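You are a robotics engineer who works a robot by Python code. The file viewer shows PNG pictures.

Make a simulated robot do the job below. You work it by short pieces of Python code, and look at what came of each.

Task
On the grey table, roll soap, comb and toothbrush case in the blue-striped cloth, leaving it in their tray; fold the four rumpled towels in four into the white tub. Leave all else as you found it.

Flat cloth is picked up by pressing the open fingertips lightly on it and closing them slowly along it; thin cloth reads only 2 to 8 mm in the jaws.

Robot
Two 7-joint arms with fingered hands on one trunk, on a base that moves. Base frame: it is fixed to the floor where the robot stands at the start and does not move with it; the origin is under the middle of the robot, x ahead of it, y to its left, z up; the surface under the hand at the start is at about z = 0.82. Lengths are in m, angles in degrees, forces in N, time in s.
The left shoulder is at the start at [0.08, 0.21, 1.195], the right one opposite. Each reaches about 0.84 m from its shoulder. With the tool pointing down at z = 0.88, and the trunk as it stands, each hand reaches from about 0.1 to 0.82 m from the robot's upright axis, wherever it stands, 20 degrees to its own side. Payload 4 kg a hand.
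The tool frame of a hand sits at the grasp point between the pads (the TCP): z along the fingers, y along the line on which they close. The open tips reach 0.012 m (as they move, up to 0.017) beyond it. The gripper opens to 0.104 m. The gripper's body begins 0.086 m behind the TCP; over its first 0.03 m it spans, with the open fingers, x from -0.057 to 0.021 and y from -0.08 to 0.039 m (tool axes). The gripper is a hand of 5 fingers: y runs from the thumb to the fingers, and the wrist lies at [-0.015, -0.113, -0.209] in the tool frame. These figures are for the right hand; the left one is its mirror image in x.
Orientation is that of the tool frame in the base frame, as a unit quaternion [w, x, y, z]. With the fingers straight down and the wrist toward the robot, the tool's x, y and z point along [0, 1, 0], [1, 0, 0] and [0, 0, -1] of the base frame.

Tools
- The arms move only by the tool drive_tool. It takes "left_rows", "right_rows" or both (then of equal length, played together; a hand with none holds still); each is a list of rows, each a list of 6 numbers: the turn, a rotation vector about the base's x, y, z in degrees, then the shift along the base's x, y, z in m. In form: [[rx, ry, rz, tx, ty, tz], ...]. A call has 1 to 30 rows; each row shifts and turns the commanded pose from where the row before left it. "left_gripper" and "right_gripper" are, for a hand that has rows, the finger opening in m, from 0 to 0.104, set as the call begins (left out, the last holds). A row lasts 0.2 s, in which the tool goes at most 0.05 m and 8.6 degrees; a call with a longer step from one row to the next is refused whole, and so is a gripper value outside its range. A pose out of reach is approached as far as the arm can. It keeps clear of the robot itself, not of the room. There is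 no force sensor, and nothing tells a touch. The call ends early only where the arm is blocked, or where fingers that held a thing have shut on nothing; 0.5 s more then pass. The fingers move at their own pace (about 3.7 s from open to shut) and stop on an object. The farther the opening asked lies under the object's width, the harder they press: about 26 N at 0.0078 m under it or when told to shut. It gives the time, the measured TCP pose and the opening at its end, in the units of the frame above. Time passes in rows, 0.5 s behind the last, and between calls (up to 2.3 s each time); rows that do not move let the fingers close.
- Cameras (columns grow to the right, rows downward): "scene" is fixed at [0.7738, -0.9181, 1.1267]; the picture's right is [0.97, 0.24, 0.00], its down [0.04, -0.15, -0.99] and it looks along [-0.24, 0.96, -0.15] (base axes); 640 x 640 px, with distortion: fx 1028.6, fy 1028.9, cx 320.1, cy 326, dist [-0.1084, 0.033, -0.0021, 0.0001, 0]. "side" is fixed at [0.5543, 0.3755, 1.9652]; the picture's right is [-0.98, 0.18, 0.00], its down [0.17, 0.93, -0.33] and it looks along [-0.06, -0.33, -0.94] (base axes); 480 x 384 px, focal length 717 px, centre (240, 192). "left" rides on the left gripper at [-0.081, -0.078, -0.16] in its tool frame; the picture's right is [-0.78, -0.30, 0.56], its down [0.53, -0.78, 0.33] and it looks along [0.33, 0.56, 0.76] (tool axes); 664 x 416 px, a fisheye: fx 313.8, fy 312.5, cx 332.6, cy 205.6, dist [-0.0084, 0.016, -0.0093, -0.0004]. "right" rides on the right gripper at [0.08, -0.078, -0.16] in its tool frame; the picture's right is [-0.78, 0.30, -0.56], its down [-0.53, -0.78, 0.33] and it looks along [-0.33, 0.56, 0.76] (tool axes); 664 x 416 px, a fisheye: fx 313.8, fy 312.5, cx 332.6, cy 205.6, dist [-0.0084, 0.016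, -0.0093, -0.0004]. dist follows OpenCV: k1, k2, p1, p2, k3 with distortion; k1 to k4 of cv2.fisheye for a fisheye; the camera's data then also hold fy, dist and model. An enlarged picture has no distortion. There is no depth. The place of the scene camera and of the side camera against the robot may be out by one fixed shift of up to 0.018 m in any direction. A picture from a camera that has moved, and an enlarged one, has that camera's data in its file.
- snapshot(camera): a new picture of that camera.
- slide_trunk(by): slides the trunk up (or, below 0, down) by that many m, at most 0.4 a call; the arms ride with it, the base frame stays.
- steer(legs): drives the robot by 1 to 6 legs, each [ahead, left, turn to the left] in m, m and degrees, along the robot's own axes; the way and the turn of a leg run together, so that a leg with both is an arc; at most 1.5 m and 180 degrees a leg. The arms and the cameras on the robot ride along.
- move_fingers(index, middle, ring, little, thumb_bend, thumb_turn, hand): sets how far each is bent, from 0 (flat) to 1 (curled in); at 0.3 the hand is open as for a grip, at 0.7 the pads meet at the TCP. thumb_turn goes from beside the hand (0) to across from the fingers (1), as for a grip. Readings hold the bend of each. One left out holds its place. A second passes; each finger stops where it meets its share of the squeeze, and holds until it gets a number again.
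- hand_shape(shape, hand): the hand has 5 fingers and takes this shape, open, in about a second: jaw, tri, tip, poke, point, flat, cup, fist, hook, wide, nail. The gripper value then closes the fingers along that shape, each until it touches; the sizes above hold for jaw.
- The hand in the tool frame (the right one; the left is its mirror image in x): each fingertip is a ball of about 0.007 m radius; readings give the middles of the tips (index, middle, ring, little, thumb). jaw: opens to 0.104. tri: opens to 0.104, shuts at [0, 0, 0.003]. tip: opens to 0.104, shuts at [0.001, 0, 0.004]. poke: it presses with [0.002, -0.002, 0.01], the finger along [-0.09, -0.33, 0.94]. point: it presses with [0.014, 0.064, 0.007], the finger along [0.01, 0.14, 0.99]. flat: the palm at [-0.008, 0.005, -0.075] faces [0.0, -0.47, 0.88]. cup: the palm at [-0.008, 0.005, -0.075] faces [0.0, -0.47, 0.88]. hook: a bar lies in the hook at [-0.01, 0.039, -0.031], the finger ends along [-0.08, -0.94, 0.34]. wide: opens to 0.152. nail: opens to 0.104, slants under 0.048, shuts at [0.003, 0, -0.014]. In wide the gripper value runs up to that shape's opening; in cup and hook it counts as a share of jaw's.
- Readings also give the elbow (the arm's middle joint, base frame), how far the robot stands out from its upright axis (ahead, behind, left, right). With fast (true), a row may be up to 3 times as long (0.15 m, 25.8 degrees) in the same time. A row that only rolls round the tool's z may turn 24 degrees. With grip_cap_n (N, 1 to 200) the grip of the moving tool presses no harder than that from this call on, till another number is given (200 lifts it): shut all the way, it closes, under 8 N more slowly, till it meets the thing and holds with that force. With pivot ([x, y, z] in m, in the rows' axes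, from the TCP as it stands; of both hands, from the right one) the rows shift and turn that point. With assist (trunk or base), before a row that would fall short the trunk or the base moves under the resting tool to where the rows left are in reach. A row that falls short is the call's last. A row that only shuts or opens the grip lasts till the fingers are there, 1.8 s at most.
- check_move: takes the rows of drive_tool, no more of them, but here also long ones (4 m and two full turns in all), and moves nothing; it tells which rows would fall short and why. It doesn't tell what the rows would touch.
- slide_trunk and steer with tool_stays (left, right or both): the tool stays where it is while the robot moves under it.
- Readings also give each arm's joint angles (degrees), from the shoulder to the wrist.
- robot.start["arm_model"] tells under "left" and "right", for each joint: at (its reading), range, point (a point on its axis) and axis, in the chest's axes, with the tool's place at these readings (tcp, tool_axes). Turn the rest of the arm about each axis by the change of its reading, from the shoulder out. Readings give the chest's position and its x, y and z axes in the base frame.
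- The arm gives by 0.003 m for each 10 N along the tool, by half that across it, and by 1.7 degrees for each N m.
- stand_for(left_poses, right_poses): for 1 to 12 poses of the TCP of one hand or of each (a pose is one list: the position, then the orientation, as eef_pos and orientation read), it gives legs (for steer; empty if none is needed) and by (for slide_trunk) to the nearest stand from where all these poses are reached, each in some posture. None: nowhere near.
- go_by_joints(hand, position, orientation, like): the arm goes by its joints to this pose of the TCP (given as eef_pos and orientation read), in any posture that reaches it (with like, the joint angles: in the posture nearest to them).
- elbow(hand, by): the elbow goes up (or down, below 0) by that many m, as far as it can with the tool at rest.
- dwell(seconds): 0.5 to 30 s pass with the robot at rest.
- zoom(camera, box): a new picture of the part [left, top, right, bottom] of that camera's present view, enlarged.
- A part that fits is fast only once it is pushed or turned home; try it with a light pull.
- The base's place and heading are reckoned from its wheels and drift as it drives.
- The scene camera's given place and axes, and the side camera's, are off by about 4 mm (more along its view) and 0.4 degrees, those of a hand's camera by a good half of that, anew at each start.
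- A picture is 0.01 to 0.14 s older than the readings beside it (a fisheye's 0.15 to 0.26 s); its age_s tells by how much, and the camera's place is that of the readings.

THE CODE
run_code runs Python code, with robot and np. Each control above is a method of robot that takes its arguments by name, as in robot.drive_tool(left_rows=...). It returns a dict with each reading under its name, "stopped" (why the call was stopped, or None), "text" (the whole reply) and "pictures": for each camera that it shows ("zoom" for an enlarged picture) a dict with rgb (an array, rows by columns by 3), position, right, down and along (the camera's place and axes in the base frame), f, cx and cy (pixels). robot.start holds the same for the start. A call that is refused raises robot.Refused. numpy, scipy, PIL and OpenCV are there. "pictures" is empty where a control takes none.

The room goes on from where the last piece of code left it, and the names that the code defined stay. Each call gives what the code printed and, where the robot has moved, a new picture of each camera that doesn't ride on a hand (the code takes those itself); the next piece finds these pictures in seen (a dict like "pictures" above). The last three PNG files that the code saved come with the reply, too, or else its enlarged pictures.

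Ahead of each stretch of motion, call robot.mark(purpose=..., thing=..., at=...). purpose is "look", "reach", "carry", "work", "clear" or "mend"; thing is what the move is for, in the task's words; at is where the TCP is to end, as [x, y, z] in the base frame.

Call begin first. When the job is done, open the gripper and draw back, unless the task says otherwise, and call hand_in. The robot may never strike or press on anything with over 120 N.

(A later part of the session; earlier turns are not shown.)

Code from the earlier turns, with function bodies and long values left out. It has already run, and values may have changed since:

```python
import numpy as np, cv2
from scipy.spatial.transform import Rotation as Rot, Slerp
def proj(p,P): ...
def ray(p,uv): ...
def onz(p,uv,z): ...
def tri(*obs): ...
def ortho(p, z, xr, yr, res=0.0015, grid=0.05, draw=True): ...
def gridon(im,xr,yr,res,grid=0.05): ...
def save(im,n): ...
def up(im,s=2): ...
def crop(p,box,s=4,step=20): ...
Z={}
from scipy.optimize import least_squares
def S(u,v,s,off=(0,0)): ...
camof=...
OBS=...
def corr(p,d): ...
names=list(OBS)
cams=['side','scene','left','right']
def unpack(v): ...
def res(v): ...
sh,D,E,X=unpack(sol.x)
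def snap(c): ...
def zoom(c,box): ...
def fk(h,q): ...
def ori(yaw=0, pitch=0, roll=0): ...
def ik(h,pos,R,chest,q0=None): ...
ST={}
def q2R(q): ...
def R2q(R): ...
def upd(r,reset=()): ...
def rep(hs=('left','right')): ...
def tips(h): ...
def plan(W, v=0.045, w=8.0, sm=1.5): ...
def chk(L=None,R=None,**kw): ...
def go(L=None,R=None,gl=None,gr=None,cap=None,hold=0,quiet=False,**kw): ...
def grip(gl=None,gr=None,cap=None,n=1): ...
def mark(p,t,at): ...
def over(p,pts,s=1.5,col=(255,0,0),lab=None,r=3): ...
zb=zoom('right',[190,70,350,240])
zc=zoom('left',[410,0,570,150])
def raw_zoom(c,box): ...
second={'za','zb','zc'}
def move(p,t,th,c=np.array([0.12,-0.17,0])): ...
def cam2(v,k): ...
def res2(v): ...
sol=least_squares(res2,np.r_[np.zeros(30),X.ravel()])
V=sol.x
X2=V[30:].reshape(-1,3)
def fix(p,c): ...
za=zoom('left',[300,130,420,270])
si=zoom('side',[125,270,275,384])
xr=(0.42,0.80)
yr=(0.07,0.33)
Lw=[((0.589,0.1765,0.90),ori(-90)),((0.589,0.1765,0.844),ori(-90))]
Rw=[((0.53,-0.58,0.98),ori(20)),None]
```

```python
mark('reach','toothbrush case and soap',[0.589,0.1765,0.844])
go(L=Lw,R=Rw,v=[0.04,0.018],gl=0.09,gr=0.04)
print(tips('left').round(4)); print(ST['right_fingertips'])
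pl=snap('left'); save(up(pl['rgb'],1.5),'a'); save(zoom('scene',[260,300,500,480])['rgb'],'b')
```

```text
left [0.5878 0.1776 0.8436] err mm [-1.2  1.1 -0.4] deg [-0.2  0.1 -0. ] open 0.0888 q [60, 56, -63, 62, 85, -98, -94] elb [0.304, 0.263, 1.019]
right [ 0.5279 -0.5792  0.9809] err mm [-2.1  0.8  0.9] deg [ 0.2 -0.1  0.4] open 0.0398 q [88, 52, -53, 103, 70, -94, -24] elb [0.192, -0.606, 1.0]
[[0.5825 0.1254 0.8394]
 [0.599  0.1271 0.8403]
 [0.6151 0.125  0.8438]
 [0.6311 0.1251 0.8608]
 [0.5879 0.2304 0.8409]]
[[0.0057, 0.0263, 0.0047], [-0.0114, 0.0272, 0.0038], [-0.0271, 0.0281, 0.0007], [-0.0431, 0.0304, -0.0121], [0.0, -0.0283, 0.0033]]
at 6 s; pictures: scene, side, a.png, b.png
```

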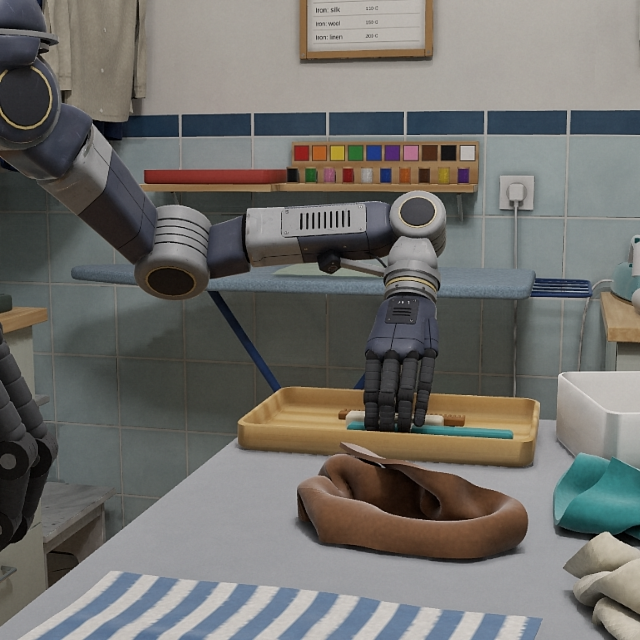

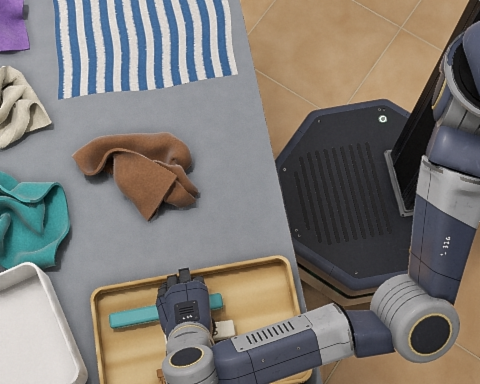

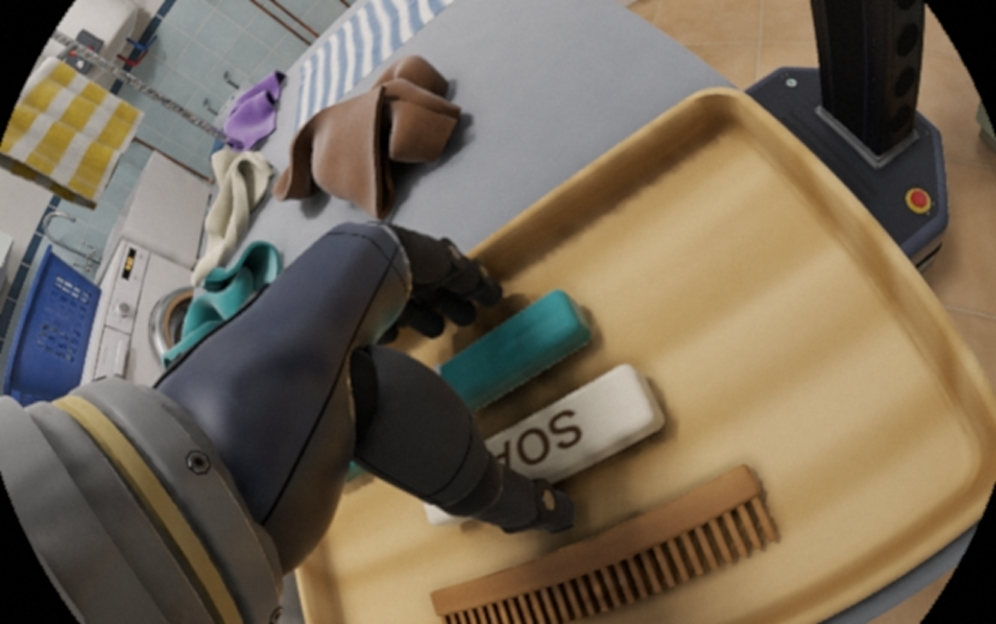

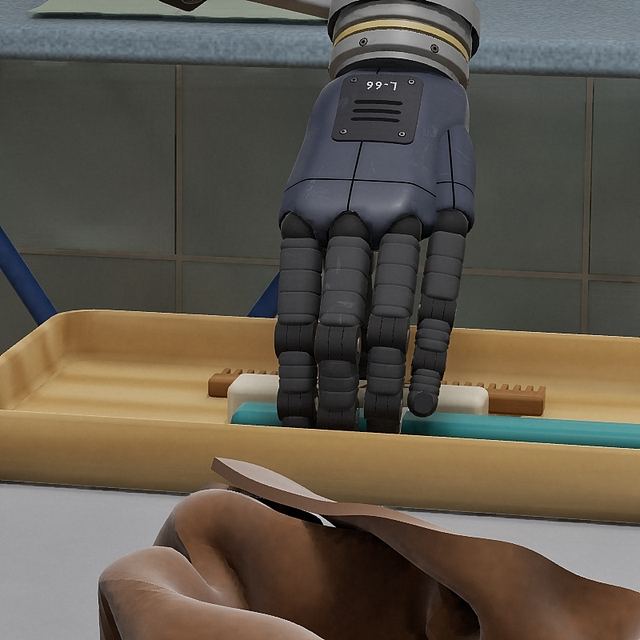

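```python
si=zoom('side',[95,260,260,384]); za=zoom('left',[220,140,540,416]); xr=(0.48,0.78); yr=(0.07,0.31)
save(np.hstack([ortho(si,0.8455,xr,yr,0.0005,0.02),ortho(za,0.8455,xr,yr,0.0005,0.02)]),'a')
save(up(za['rgb'],1.5),'b')
pr=snap('right'); save(ortho(pr,0.822,(0.40,1.05),(-0.62,-0.1),0.0008),'c')
print(ST['t'],ST['chest position'])
```

```text
6.4 [0.1207, -0.167, 1.1947]
at 6 s; pictures: a.png, b.png, c.png
```

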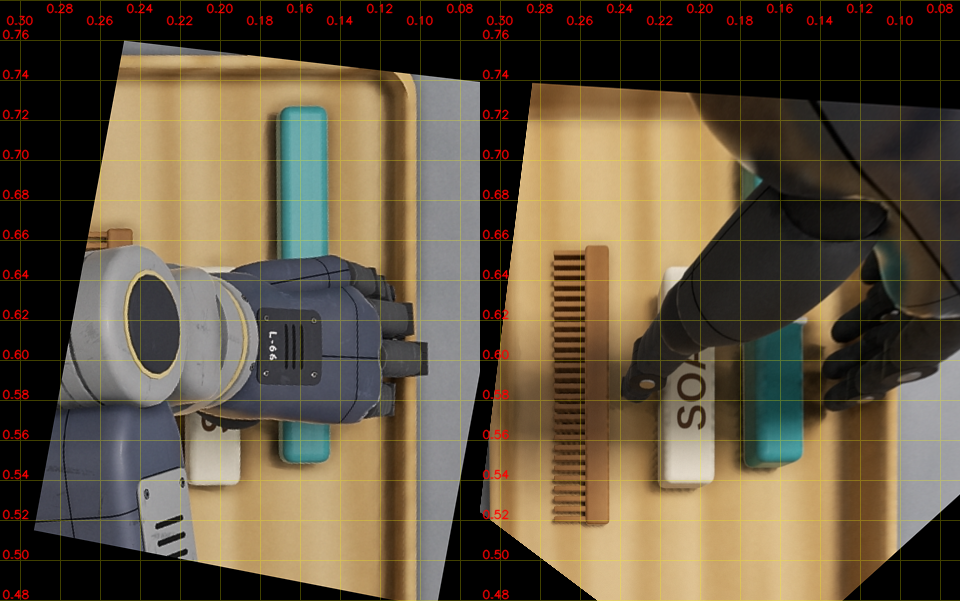

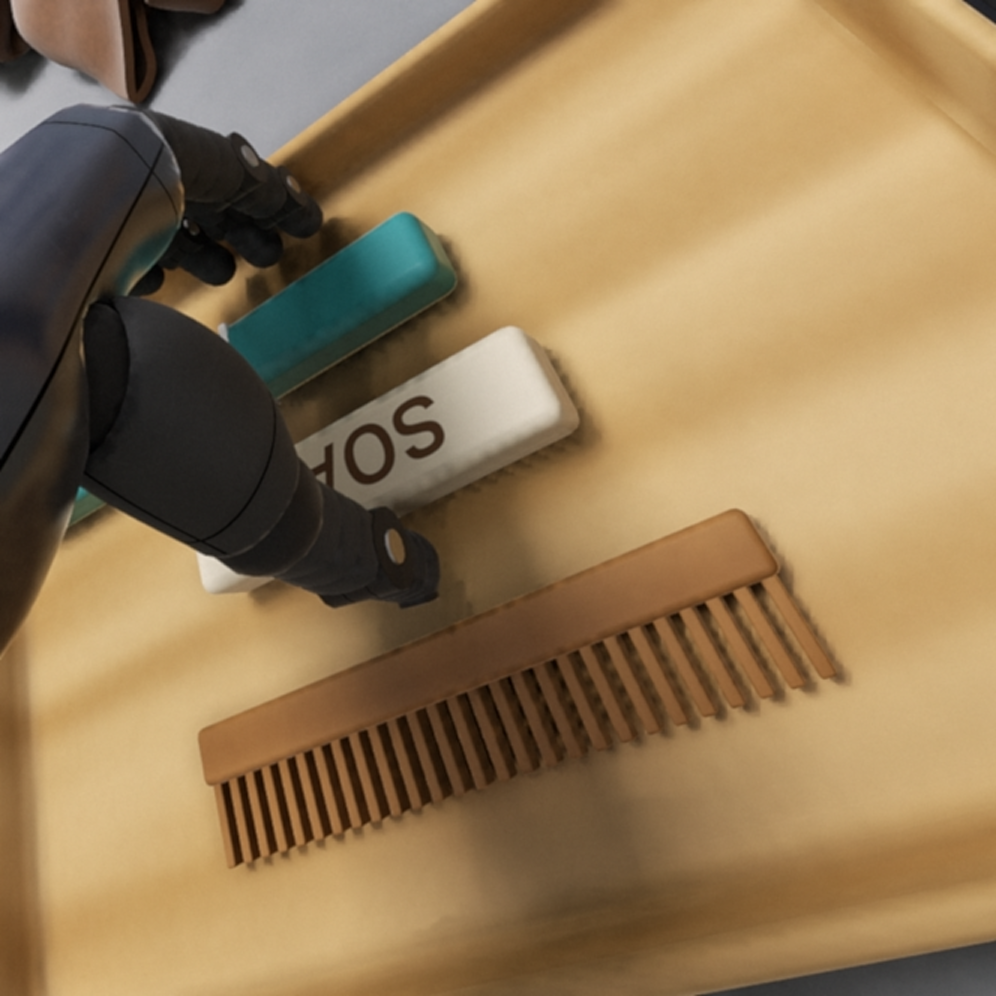

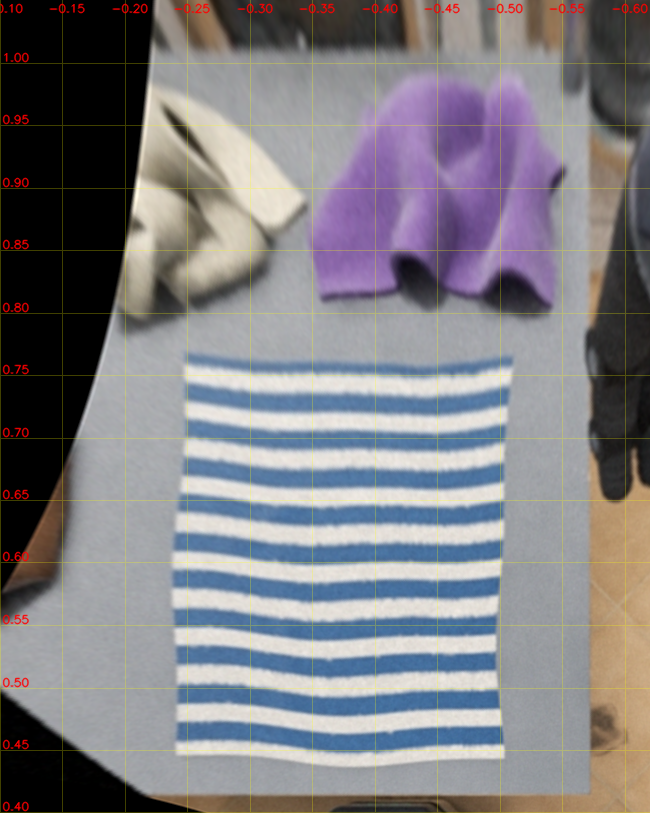

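```python
mark('reach','toothbrush case and soap',[0.608,0.179,0.839])
go(L=[((0.608,0.179,0.839),None)],v=0.012,gl=0.03,cap=15,hold=8)
print(tips('left').round(4))
za=zoom('left',[220,140,540,416]); save(up(za['rgb'],1.3),'b')
```

```text
left [0.6058 0.1792 0.8386] err mm [-2.2  0.2 -0.4] deg [-0.   0.1 -0. ] open 0.0417 q [56, 58, -62, 56, 85, -97, -96] elb [0.321, 0.259, 1.026]
[[0.5993 0.1534 0.8349]
 [0.6173 0.1543 0.8348]
 [0.634  0.1547 0.8386]
 [0.6487 0.1577 0.8506]
 [0.6047 0.2142 0.8356]]
at 10 s; pictures: scene, side, b.png
```

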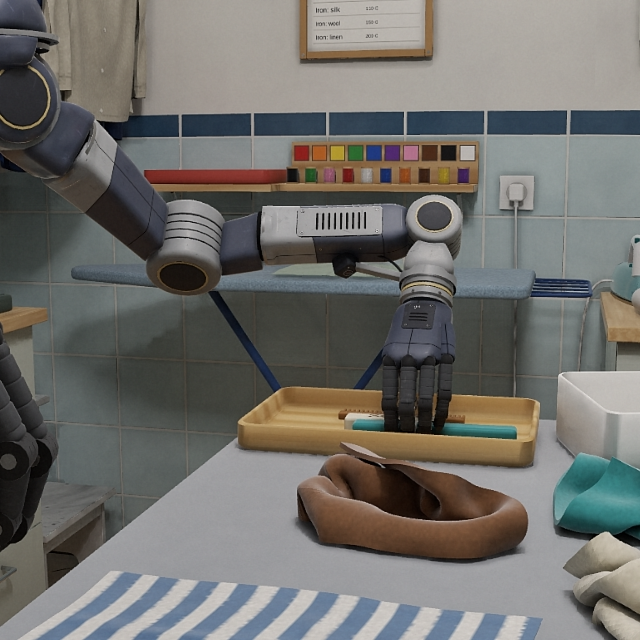

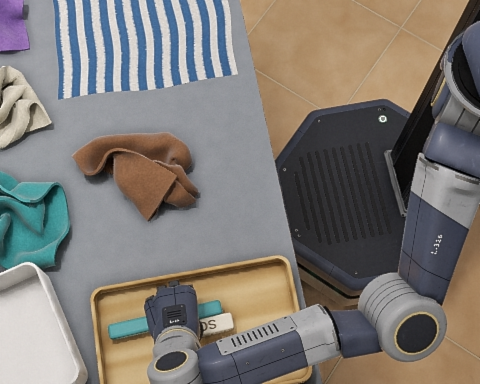

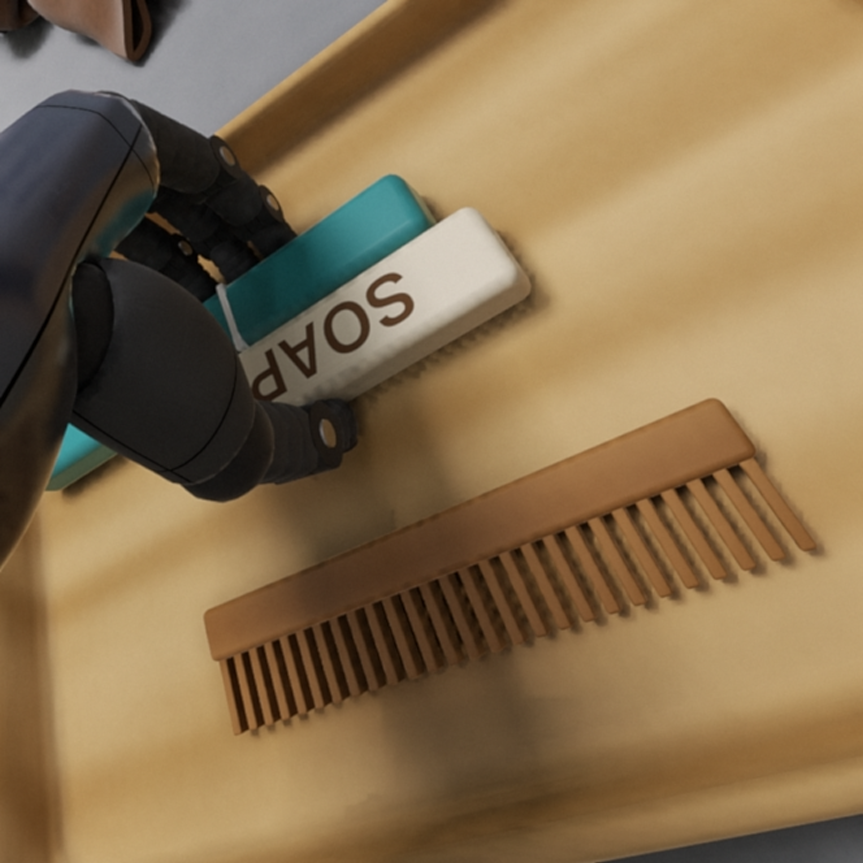

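```python
si=zoom('side',[95,260,260,384]); xr=(0.48,0.78); yr=(0.07,0.31)
save(np.hstack([ortho(si,0.8455,xr,yr,0.0005,0.02),ortho(za,0.8455,xr,yr,0.0005,0.02)]),'a')
zs=zoom('side',[30,0,270,130]); save(ortho(zs,0.822,(0.42,0.80),(-0.53,-0.2),0.0005,0.02),'b')
```

```text
at 12 s; pictures: a.png, b.png
```

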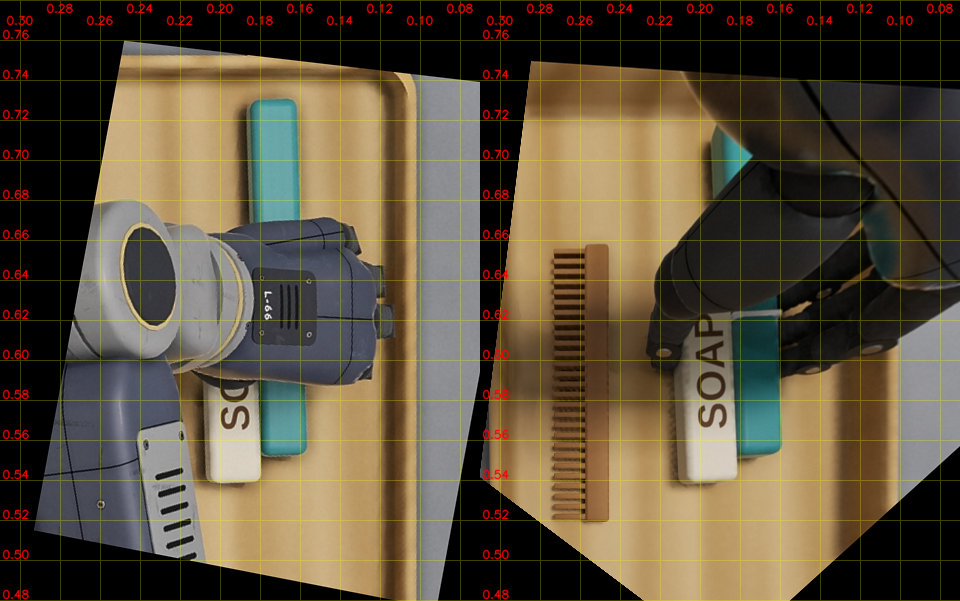

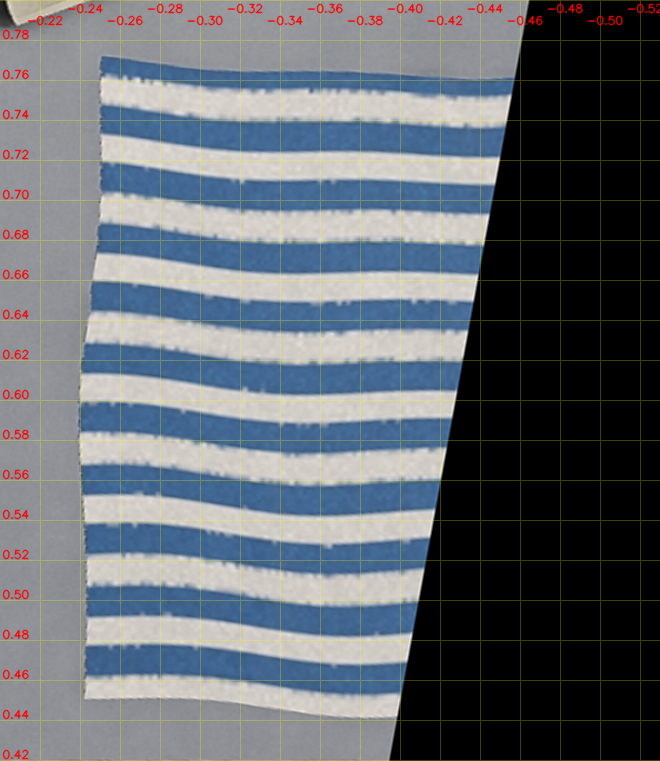

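```python
Lw=[((0.608,0.179,0.89),None),((0.60,0.08,0.935),ori(-76)),((0.575,-0.30,0.925),ori(-10)),((0.570,-0.398,0.875),ori(-3)),((0.570,-0.398,0.838),None)]
vv=[0.025,0.04,0.045,0.035,0.014]
chk(L=Lw,v=vv)
mark('carry','toothbrush case and soap',[0.570,-0.398,0.838])
go(L=Lw,v=vv)
print(tips('left').round(4))
za=zoom('left',[200,100,560,416]); save(up(za['rgb'],1.3),'a'); pr=snap('right'); save(up(pr['rgb'],1.5),'b')
```

```text
21 rows: every row is in reach
left fingertips at the last pose, as now bent (base frame): [[0.592, -0.405, 0.834], [0.593, -0.388, 0.834], [0.593, -0.371, 0.838], [0.591, -0.356, 0.85], [0.533, -0.396, 0.835]]
left [ 0.5681 -0.3977  0.8385] err mm [-1.9  0.3  0.5] deg [ 0.   0.2 -0.2] open 0.0406 q [-32, 58, -63, 56, 13, -83, 79] elb [0.419, -0.076, 1.028]
[[ 0.5935 -0.4056  0.8347]
 [ 0.5936 -0.3876  0.8346]
 [ 0.594  -0.3725  0.8371]
 [ 0.5918 -0.3559  0.8507]
 [ 0.533  -0.3957  0.836 ]]
at 20 s; pictures: scene, side, a.png, b.png
```

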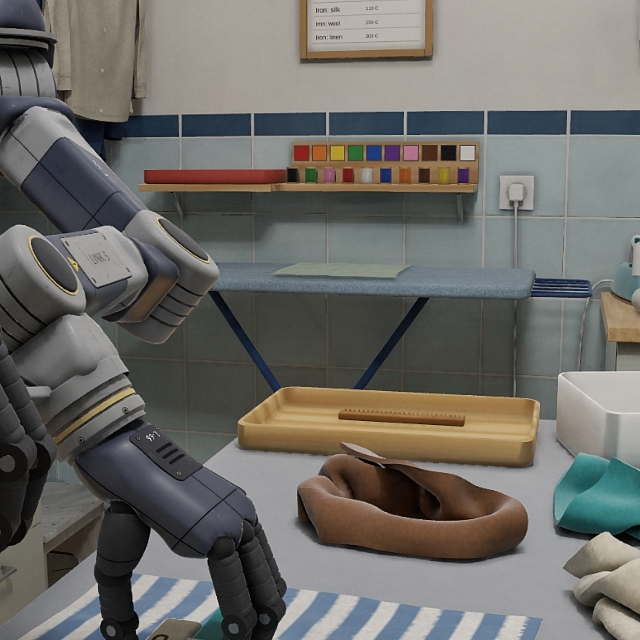

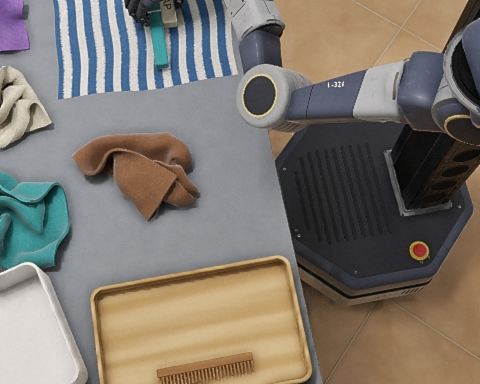

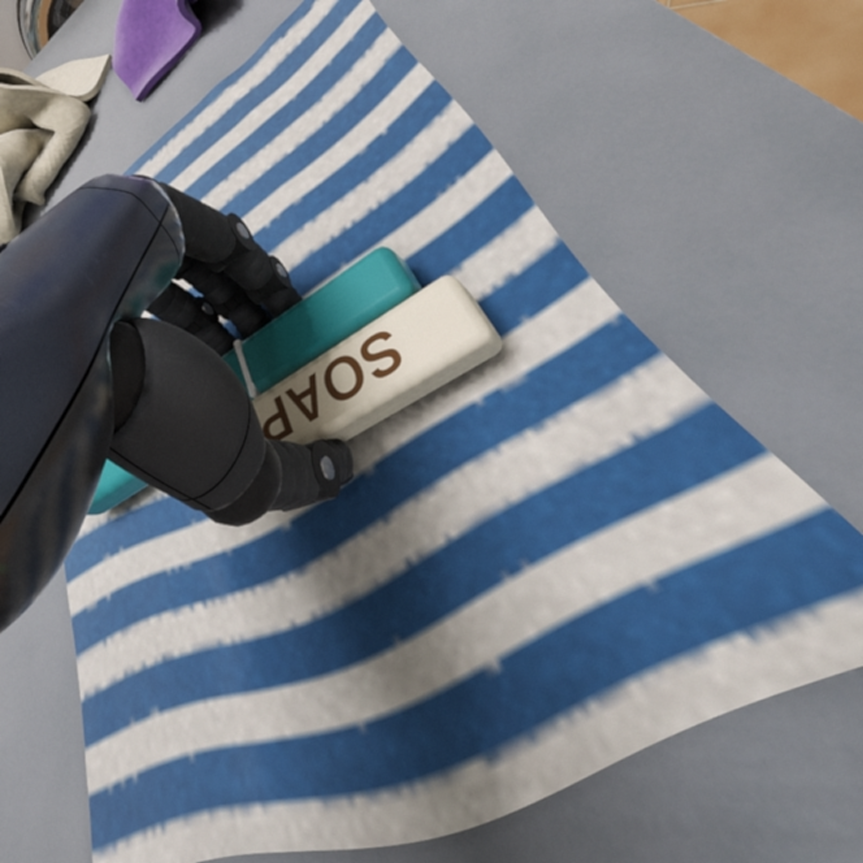

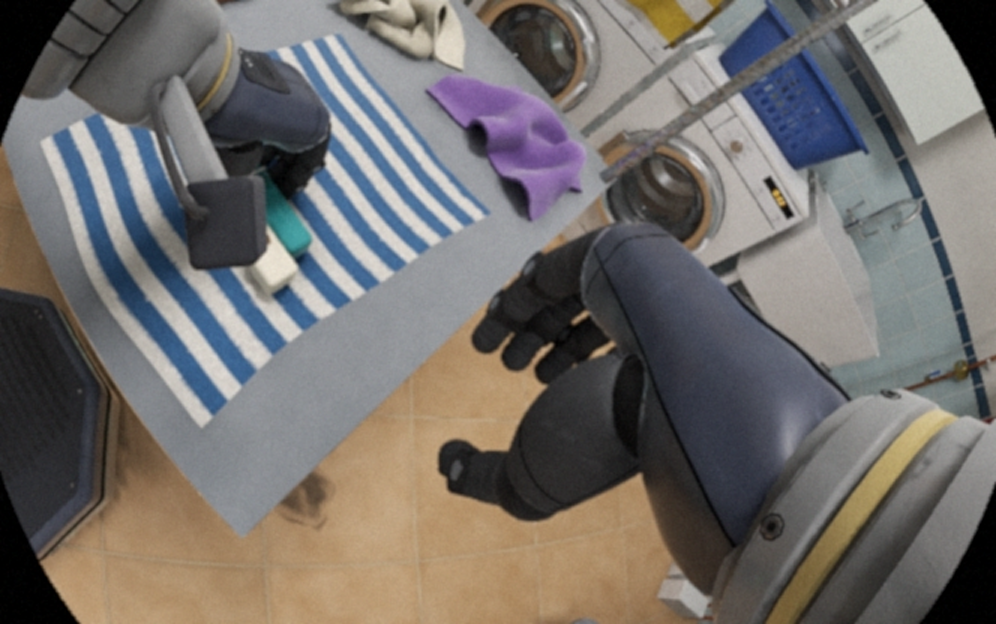

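```python
l0=cam2(V,'l_items'); Z['l0']=robot.start['pictures']['left']; camof['l0']='left'; l00=cam2(V,'l0')
xr=(0.42,0.78); yr=(0.20,0.34)
sc=zoom('scene',[230,370,550,480]); 
print('rim', tri((l00,(386,3)),(snap('side'),(92,290))), tri((l00,(510,108)),(snap('side'),(286,258))))
save(np.hstack([ortho(l0,0.850,xr,yr,0.0005,0.02),ortho(l00,0.850,xr,yr,0.0005,0.02),ortho(l0,0.825,xr,yr,0.0005,0.02),ortho(zoom('side',[125,300,320,384]),0.834,xr,yr,0.0005,0.02)]),'a')
zh=zoom('scene',[60,440,320,640]); save(over(zh,tips('left')),'b')
```

```text
rim (array([0.74817702, 0.10532236, 0.843247  ]), [0.0009, 0.0009]) (array([0.437497  , 0.11095117, 0.85173185]), [0.0001, 0.0001])
at 22 s; pictures: a.png, b.png
```

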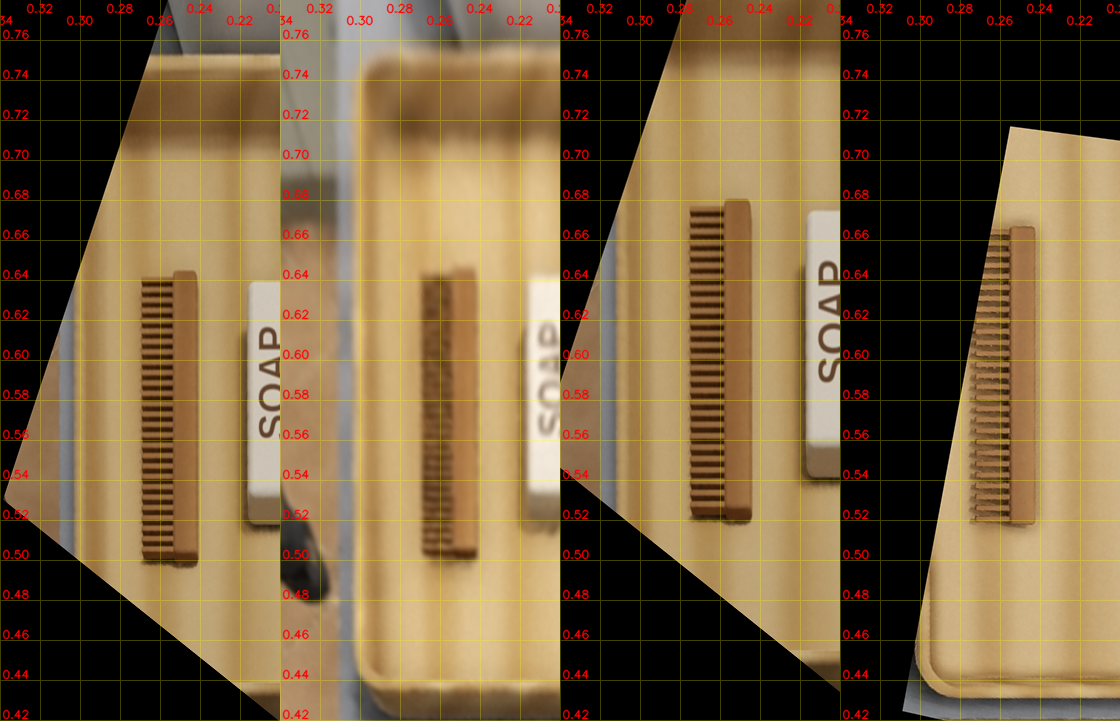

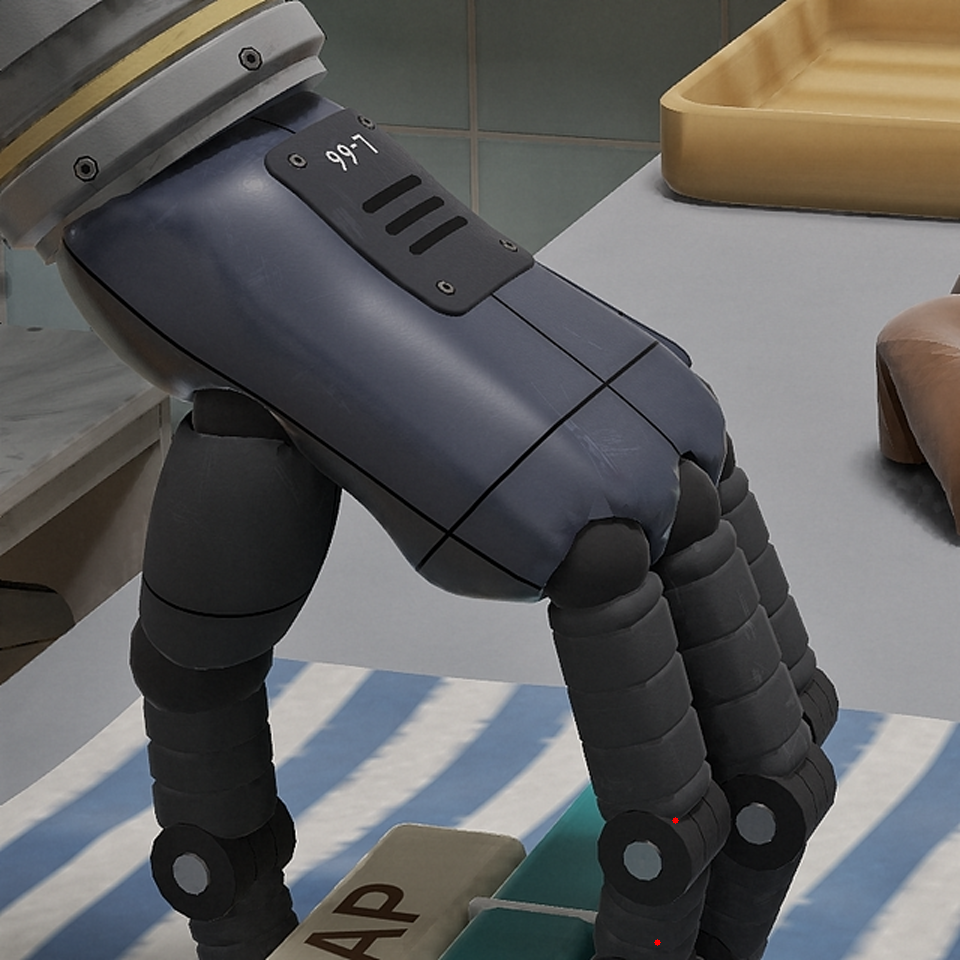

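```python
mark('clear','toothbrush case and soap',[0.570,-0.398,0.87])
go(L=[((0.570,-0.398,0.8385),None),((0.570,-0.398,0.868),None)],v=[0.0002,0.02],gl=0.06,sm=1.0,quiet=True)
mark('reach','comb',[0.590,0.2555,0.87])
Lw=[((0.575,-0.33,0.915),ori(-8)),((0.59,0.10,0.93),ori(-72)),((0.591,0.255,0.895),ori(-90)),((0.591,0.255,0.862),None)]
go(L=Lw,v=[0.04,0.047,0.04,0.02],gl=0.040)
print(tips('left').round(4))
za=zoom('left',[200,100,560,416]); save(over(za,tips('left'),1.3),'a'); pr=snap('right'); save(ortho(pr,0.8445,(0.42,0.80),(-0.55,-0.2),0.0005,0.02),'b')
save(ortho(za,0.834,(0.48,0.72),(0.17,0.33),0.0004,0.02),'c')
```

```text
left [0.5884 0.2554 0.8627] err mm [-2.6  0.4  0.7] deg [-0.2  0.2 -0. ] open 0.04 q [60, 64, -63, 47, 89, -102, -105] elb [0.314, 0.284, 1.057]
[[0.5824 0.2281 0.8592]
 [0.5999 0.229  0.8589]
 [0.6166 0.2271 0.8618]
 [0.6308 0.2252 0.8745]
 [0.5894 0.2827 0.8597]]
at 29 s; pictures: scene, side, a.png, b.png, c.png
```

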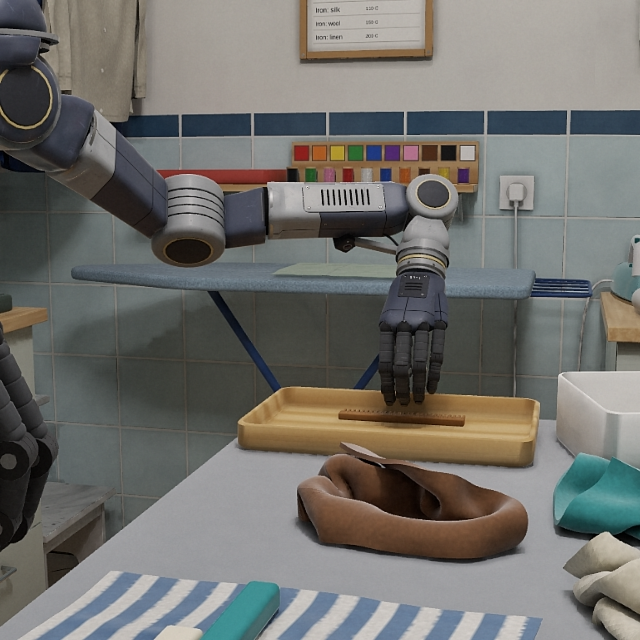

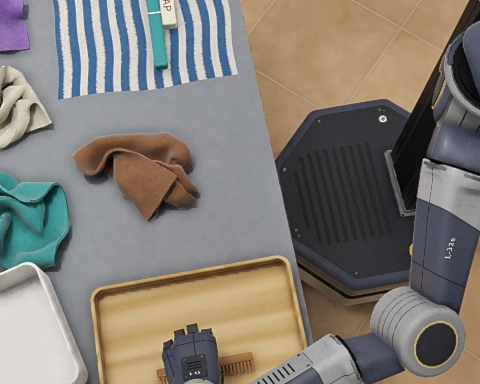

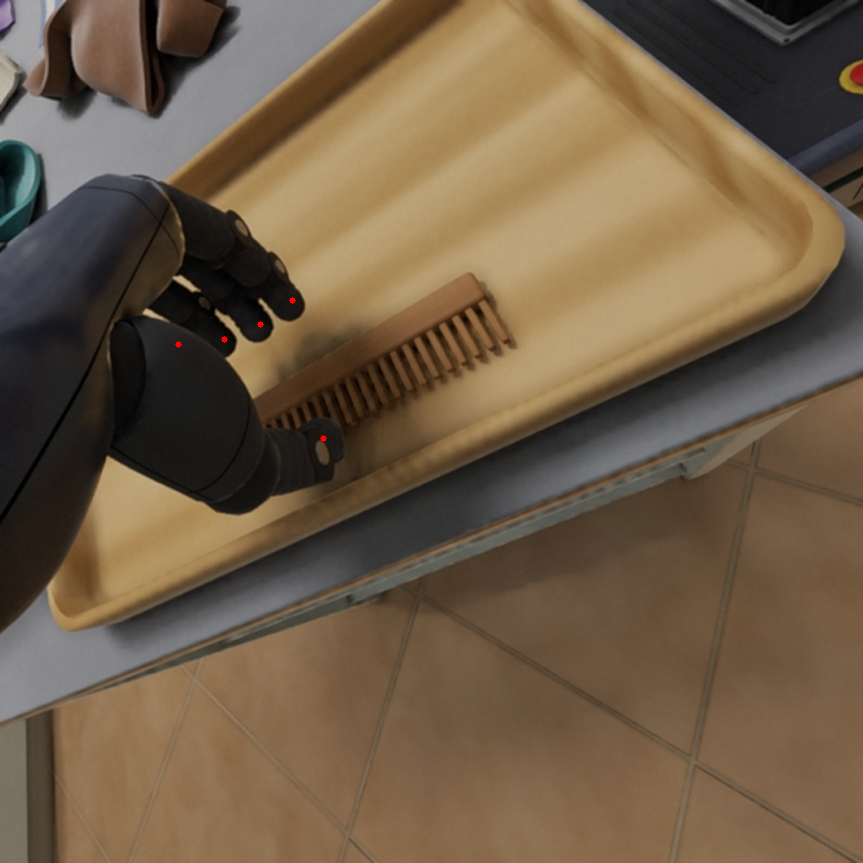

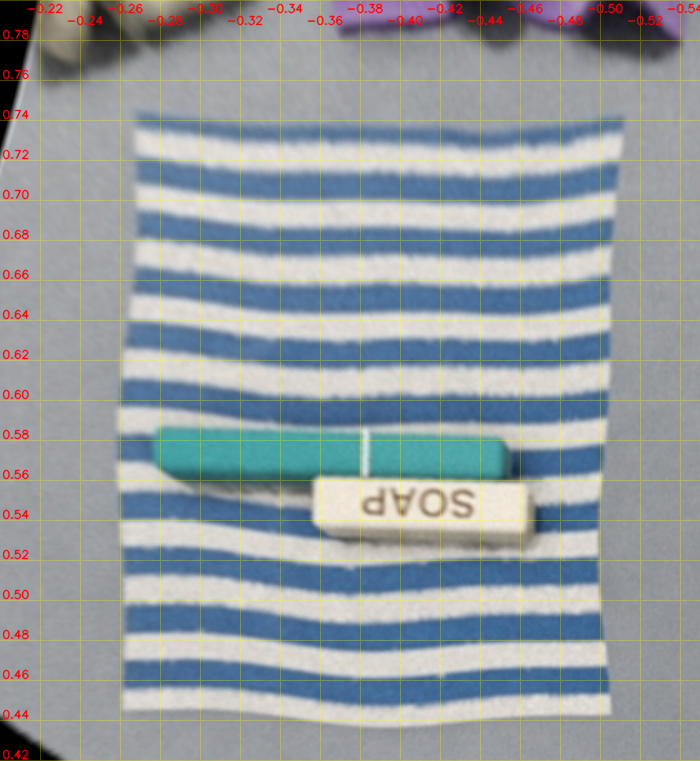

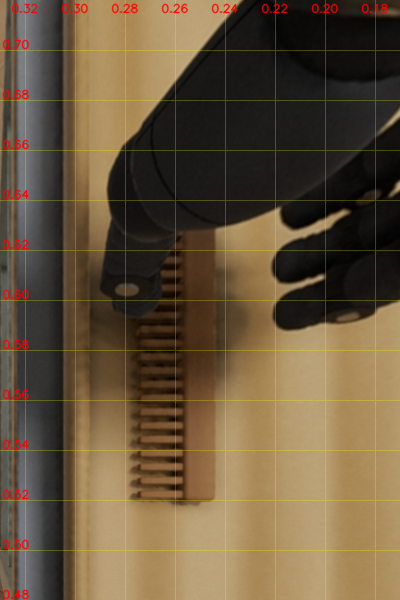

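```python
mark('reach','comb',[0.591,0.2565,0.8355])
go(L=[((0.591,0.2568,0.8355),None)],v=0.014)
grip(gl=0.015,cap=10)
print(tips('left').round(4))
za=zoom('left',[200,100,560,416]); save(up(za['rgb'],1.3),'a')
zs=zoom('side',[100,0,230,100]); 
save(np.hstack([ortho(za,0.834,(0.48,0.72),(0.17,0.33),0.0004,0.02),ortho(zs,0.8445,(0.48,0.72),(-0.48,-0.24),0.0004,0.02)]),'c')
```

```text
left [0.5885 0.2557 0.8377] err mm [-2.5 -1.1  2.2] deg [-0.2  0.1 -0. ] open 0.0395 q [60, 63, -63, 44, 87, -100, -109] elb [0.316, 0.278, 1.049]
left [0.5886 0.2565 0.8374] err mm [-2.4 -0.3  1.9] deg [-0.3  0.1 -0. ] open 0.0283 q [60, 63, -63, 44, 87, -100, -109] elb [0.316, 0.278, 1.049]
[[0.5827 0.236  0.8329]
 [0.5991 0.2372 0.8346]
 [0.6157 0.2374 0.8375]
 [0.6303 0.2377 0.8497]
 [0.5877 0.2764 0.8347]]
at 32 s; pictures: scene, side, a.png, c.png
```

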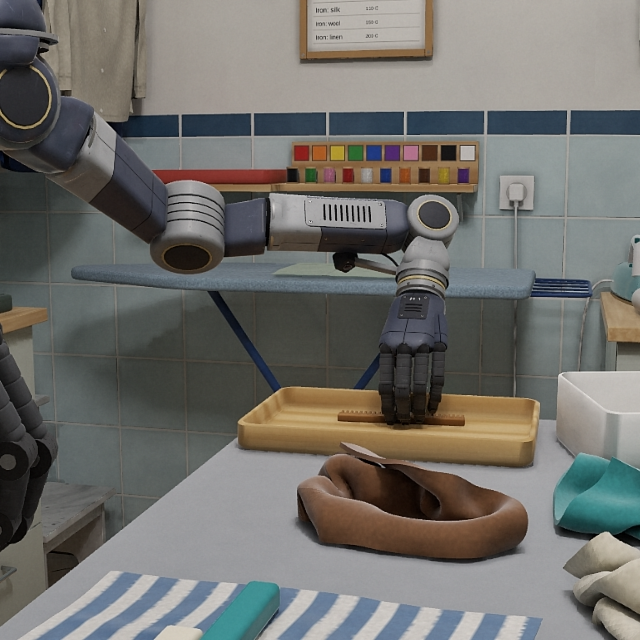

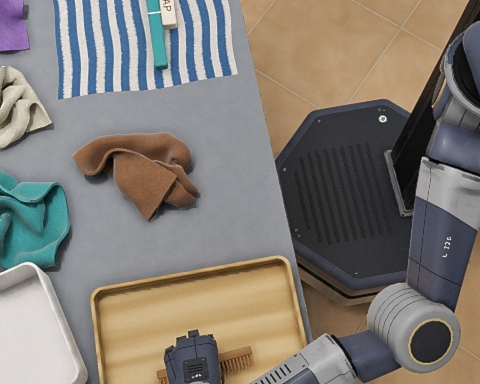

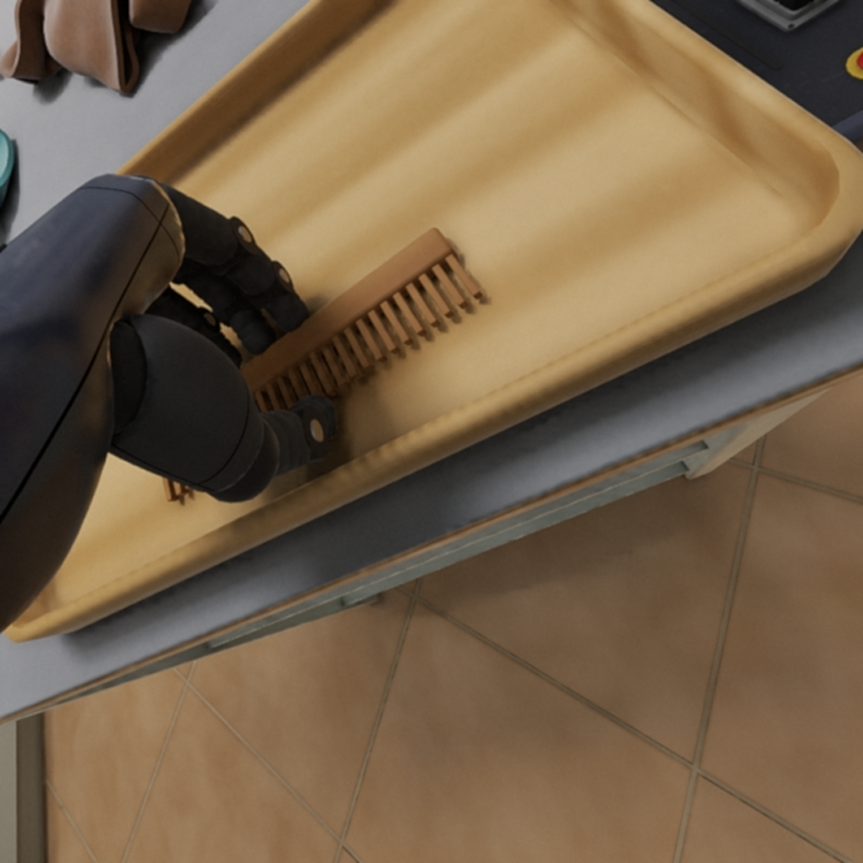

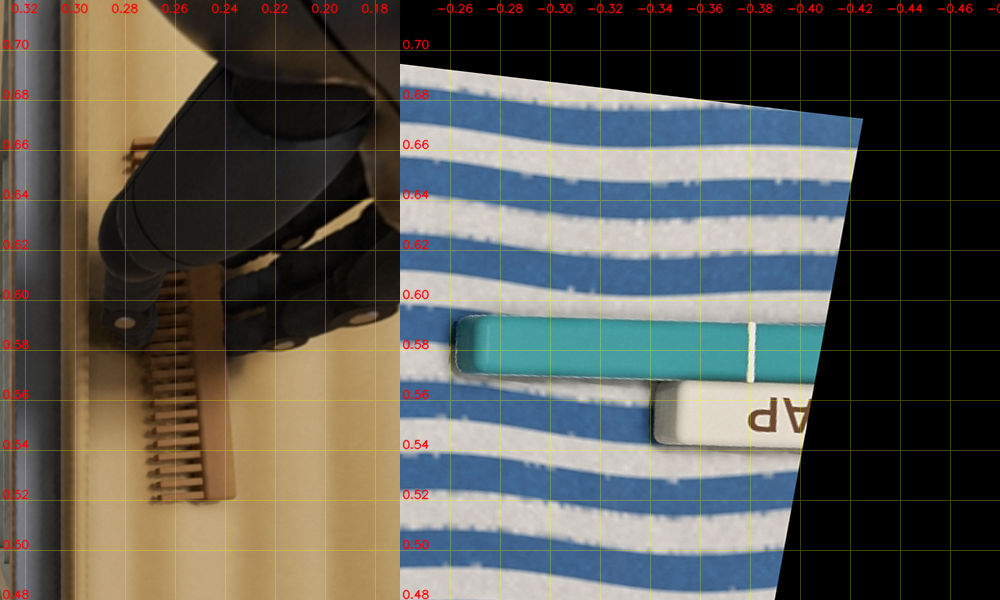

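```python
mark('carry','comb',[0.567,-0.3825,0.858])
Lw=[((0.591,0.255,0.885),None),((0.595,0.14,0.93),ori(-76)),((0.572,-0.29,0.925),ori(-12)),((0.567,-0.3825,0.89),ori(-5.8)),((0.567,-0.3825,0.858),None)]
go(L=Lw,v=[0.018,0.04,0.047,0.035,0.012])
print(tips('left').round(4))
za=zoom('left',[200,100,560,416]); save(up(za['rgb'],1.3),'a'); save(zoom('right',[100,60,280,240])['rgb'],'b')
```

```text
left [ 0.5644 -0.3826  0.8587] err mm [-2.6 -0.1  0.7] deg [ 0.2 -0.  -0.2] open 0.0269 q [-28, 58, -64, 64, 14, -86, 76] elb [0.428, -0.058, 1.028]
[[ 0.5842 -0.3906  0.8541]
 [ 0.5865 -0.3734  0.8547]
 [ 0.5838 -0.3579  0.8585]
 [ 0.5876 -0.3431  0.8711]
 [ 0.5458 -0.3808  0.856 ]]
at 37 s; pictures: scene, side, a.png, b.png
```

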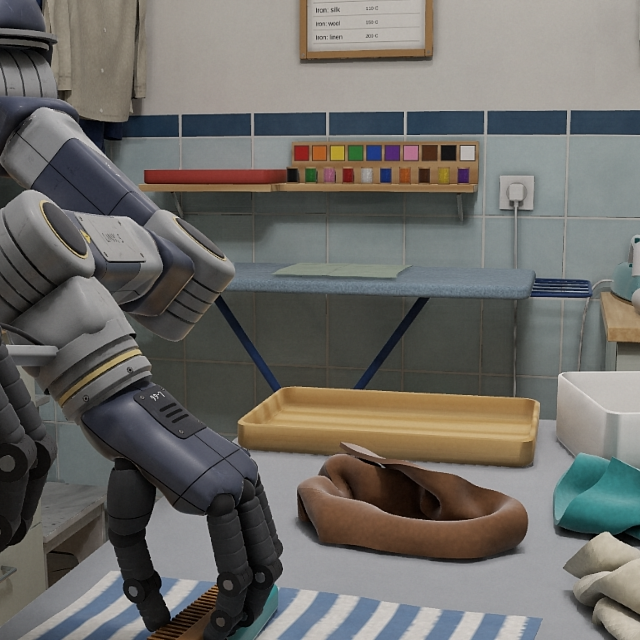

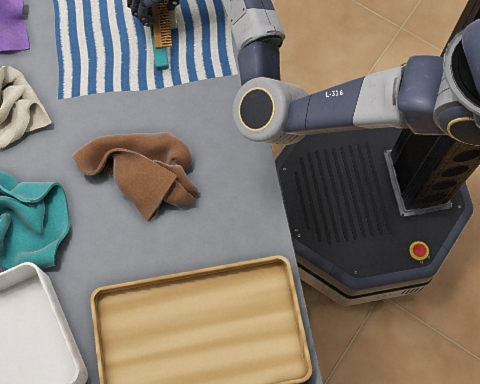

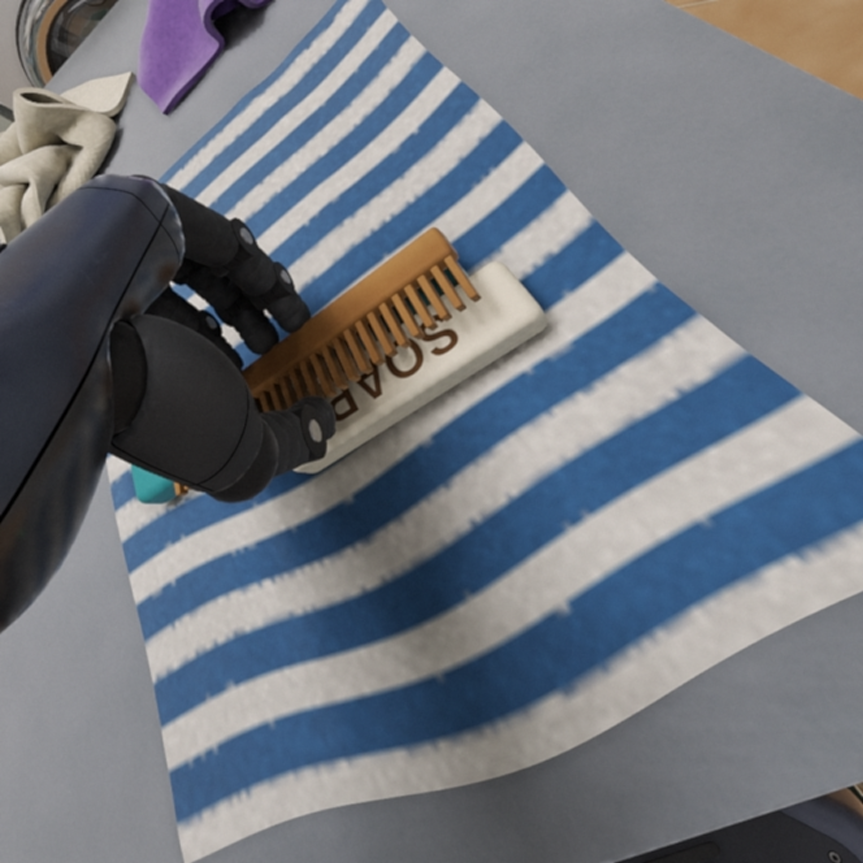

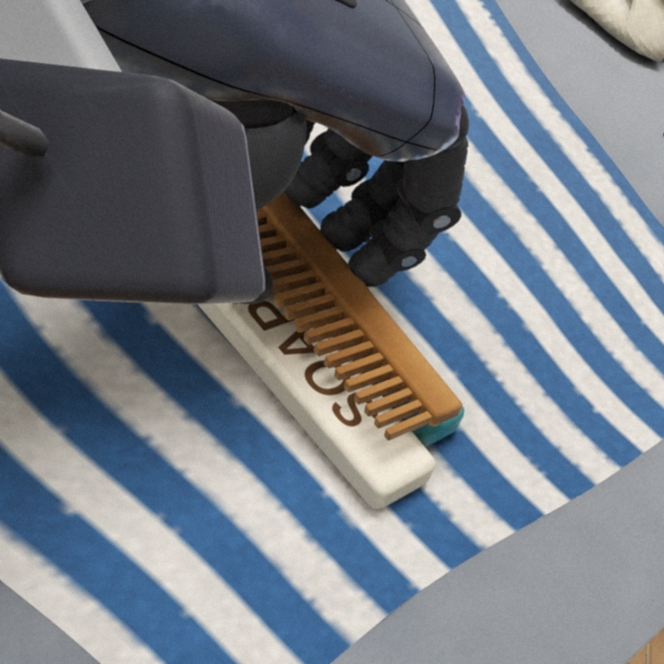

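```python
def lean(R,a,ax='y'): return Rot.from_euler(ax,a,degrees=True)*R
zr=zoom('right',[20,160,220,340]); zs=zoom('side',[170,0,270,100])
save(np.hstack([ortho(zs,0.822,(0.40,0.56),(-0.40,-0.2),0.0004,0.02),ortho(zr,0.822,(0.40,0.56),(-0.56,-0.36),0.0004,0.02)]),'a')
Lw=[((0.567,-0.3825,0.89),None),((0.48,-0.29,0.885),ori(-70)),((0.463,-0.270,0.86),ori(-85)),((0.463,-0.270,0.833),None),((0.463,-0.284,0.833),None),((0.485,-0.284,0.878),None),((0.54,-0.284,0.905),lean(ori(-85),10)),((0.60,-0.284,0.87),lean(ori(-85),20))]
Rw=[None,((0.48,-0.50,0.90),ori(70)),((0.459,-0.475,0.86),ori(85)),((0.459,-0.475,0.833),None),((0.459,-0.461,0.833),None),((0.481,-0.461,0.878),None),((0.536,-0.461,0.905),lean(ori(85),10)),((0.596,-0.461,0.87),lean(ori(85),20))]
chk(L=Lw,R=Rw)
ch=np.array(ST['chest position'])
for h,W in (('left',Lw),('right',Rw)):
    print(ik(h,W[2][0],W[2][1],ch,ST[h+'_joint angles'])); print(ik(h,W[-1][0],W[-1][1],ch,ST[h+'_joint angles']))
```

```text
18 rows: every row is in reach
left fingertips at the last pose, as now bent (base frame): [[0.592, -0.305, 0.868], [0.608, -0.303, 0.863], [0.625, -0.298, 0.861], [0.643, -0.299, 0.867], [0.595, -0.264, 0.869]]
right fingertips at the last pose, as now bent (base frame): [[0.589, -0.433, 0.868], [0.605, -0.434, 0.863], [0.622, -0.435, 0.861], [0.641, -0.434, 0.867], [0.591, -0.488, 0.869]]
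(array([  14.28999229,   81.00696728, -109.58547811,   99.69457442,
         73.40145557,  -35.65329215,    6.36204811]), np.float64(0.000404209453198672), np.float64(0.00037501908072777194), array([0.4818889 , 0.13211576, 1.15502086]))
(array([ -1.53921937,  67.32973107, -71.61833741,  45.46718037,
        99.36876776, -72.27112915, -41.41342592]), np.float64(0.0007593021342995079), np.float64(0.0008219628949413414), array([0.47333632, 0.05204989, 1.07376901]))
(array([  85.4993897 ,   87.36830157, -114.9031211 ,   98.58586692,
        124.41949202,  -59.04859688,  -89.60132487]), np.float64(0.0010488403984353473), np.float64(0.0006036974016229694), array([ 0.203816  , -0.68017846,  1.1892274 ]))
(array([ 47.85675876,  75.12154513, -91.93992955,  49.1661767 ,
       117.39743911, -92.68330331, -78.59024009]), np.float64(0.0010404157067023126), np.float64(0.0008874146978541307), array([ 0.37837009, -0.60812197,  1.11859423]))
at 37 s; pictures: scene, side, a.png
```

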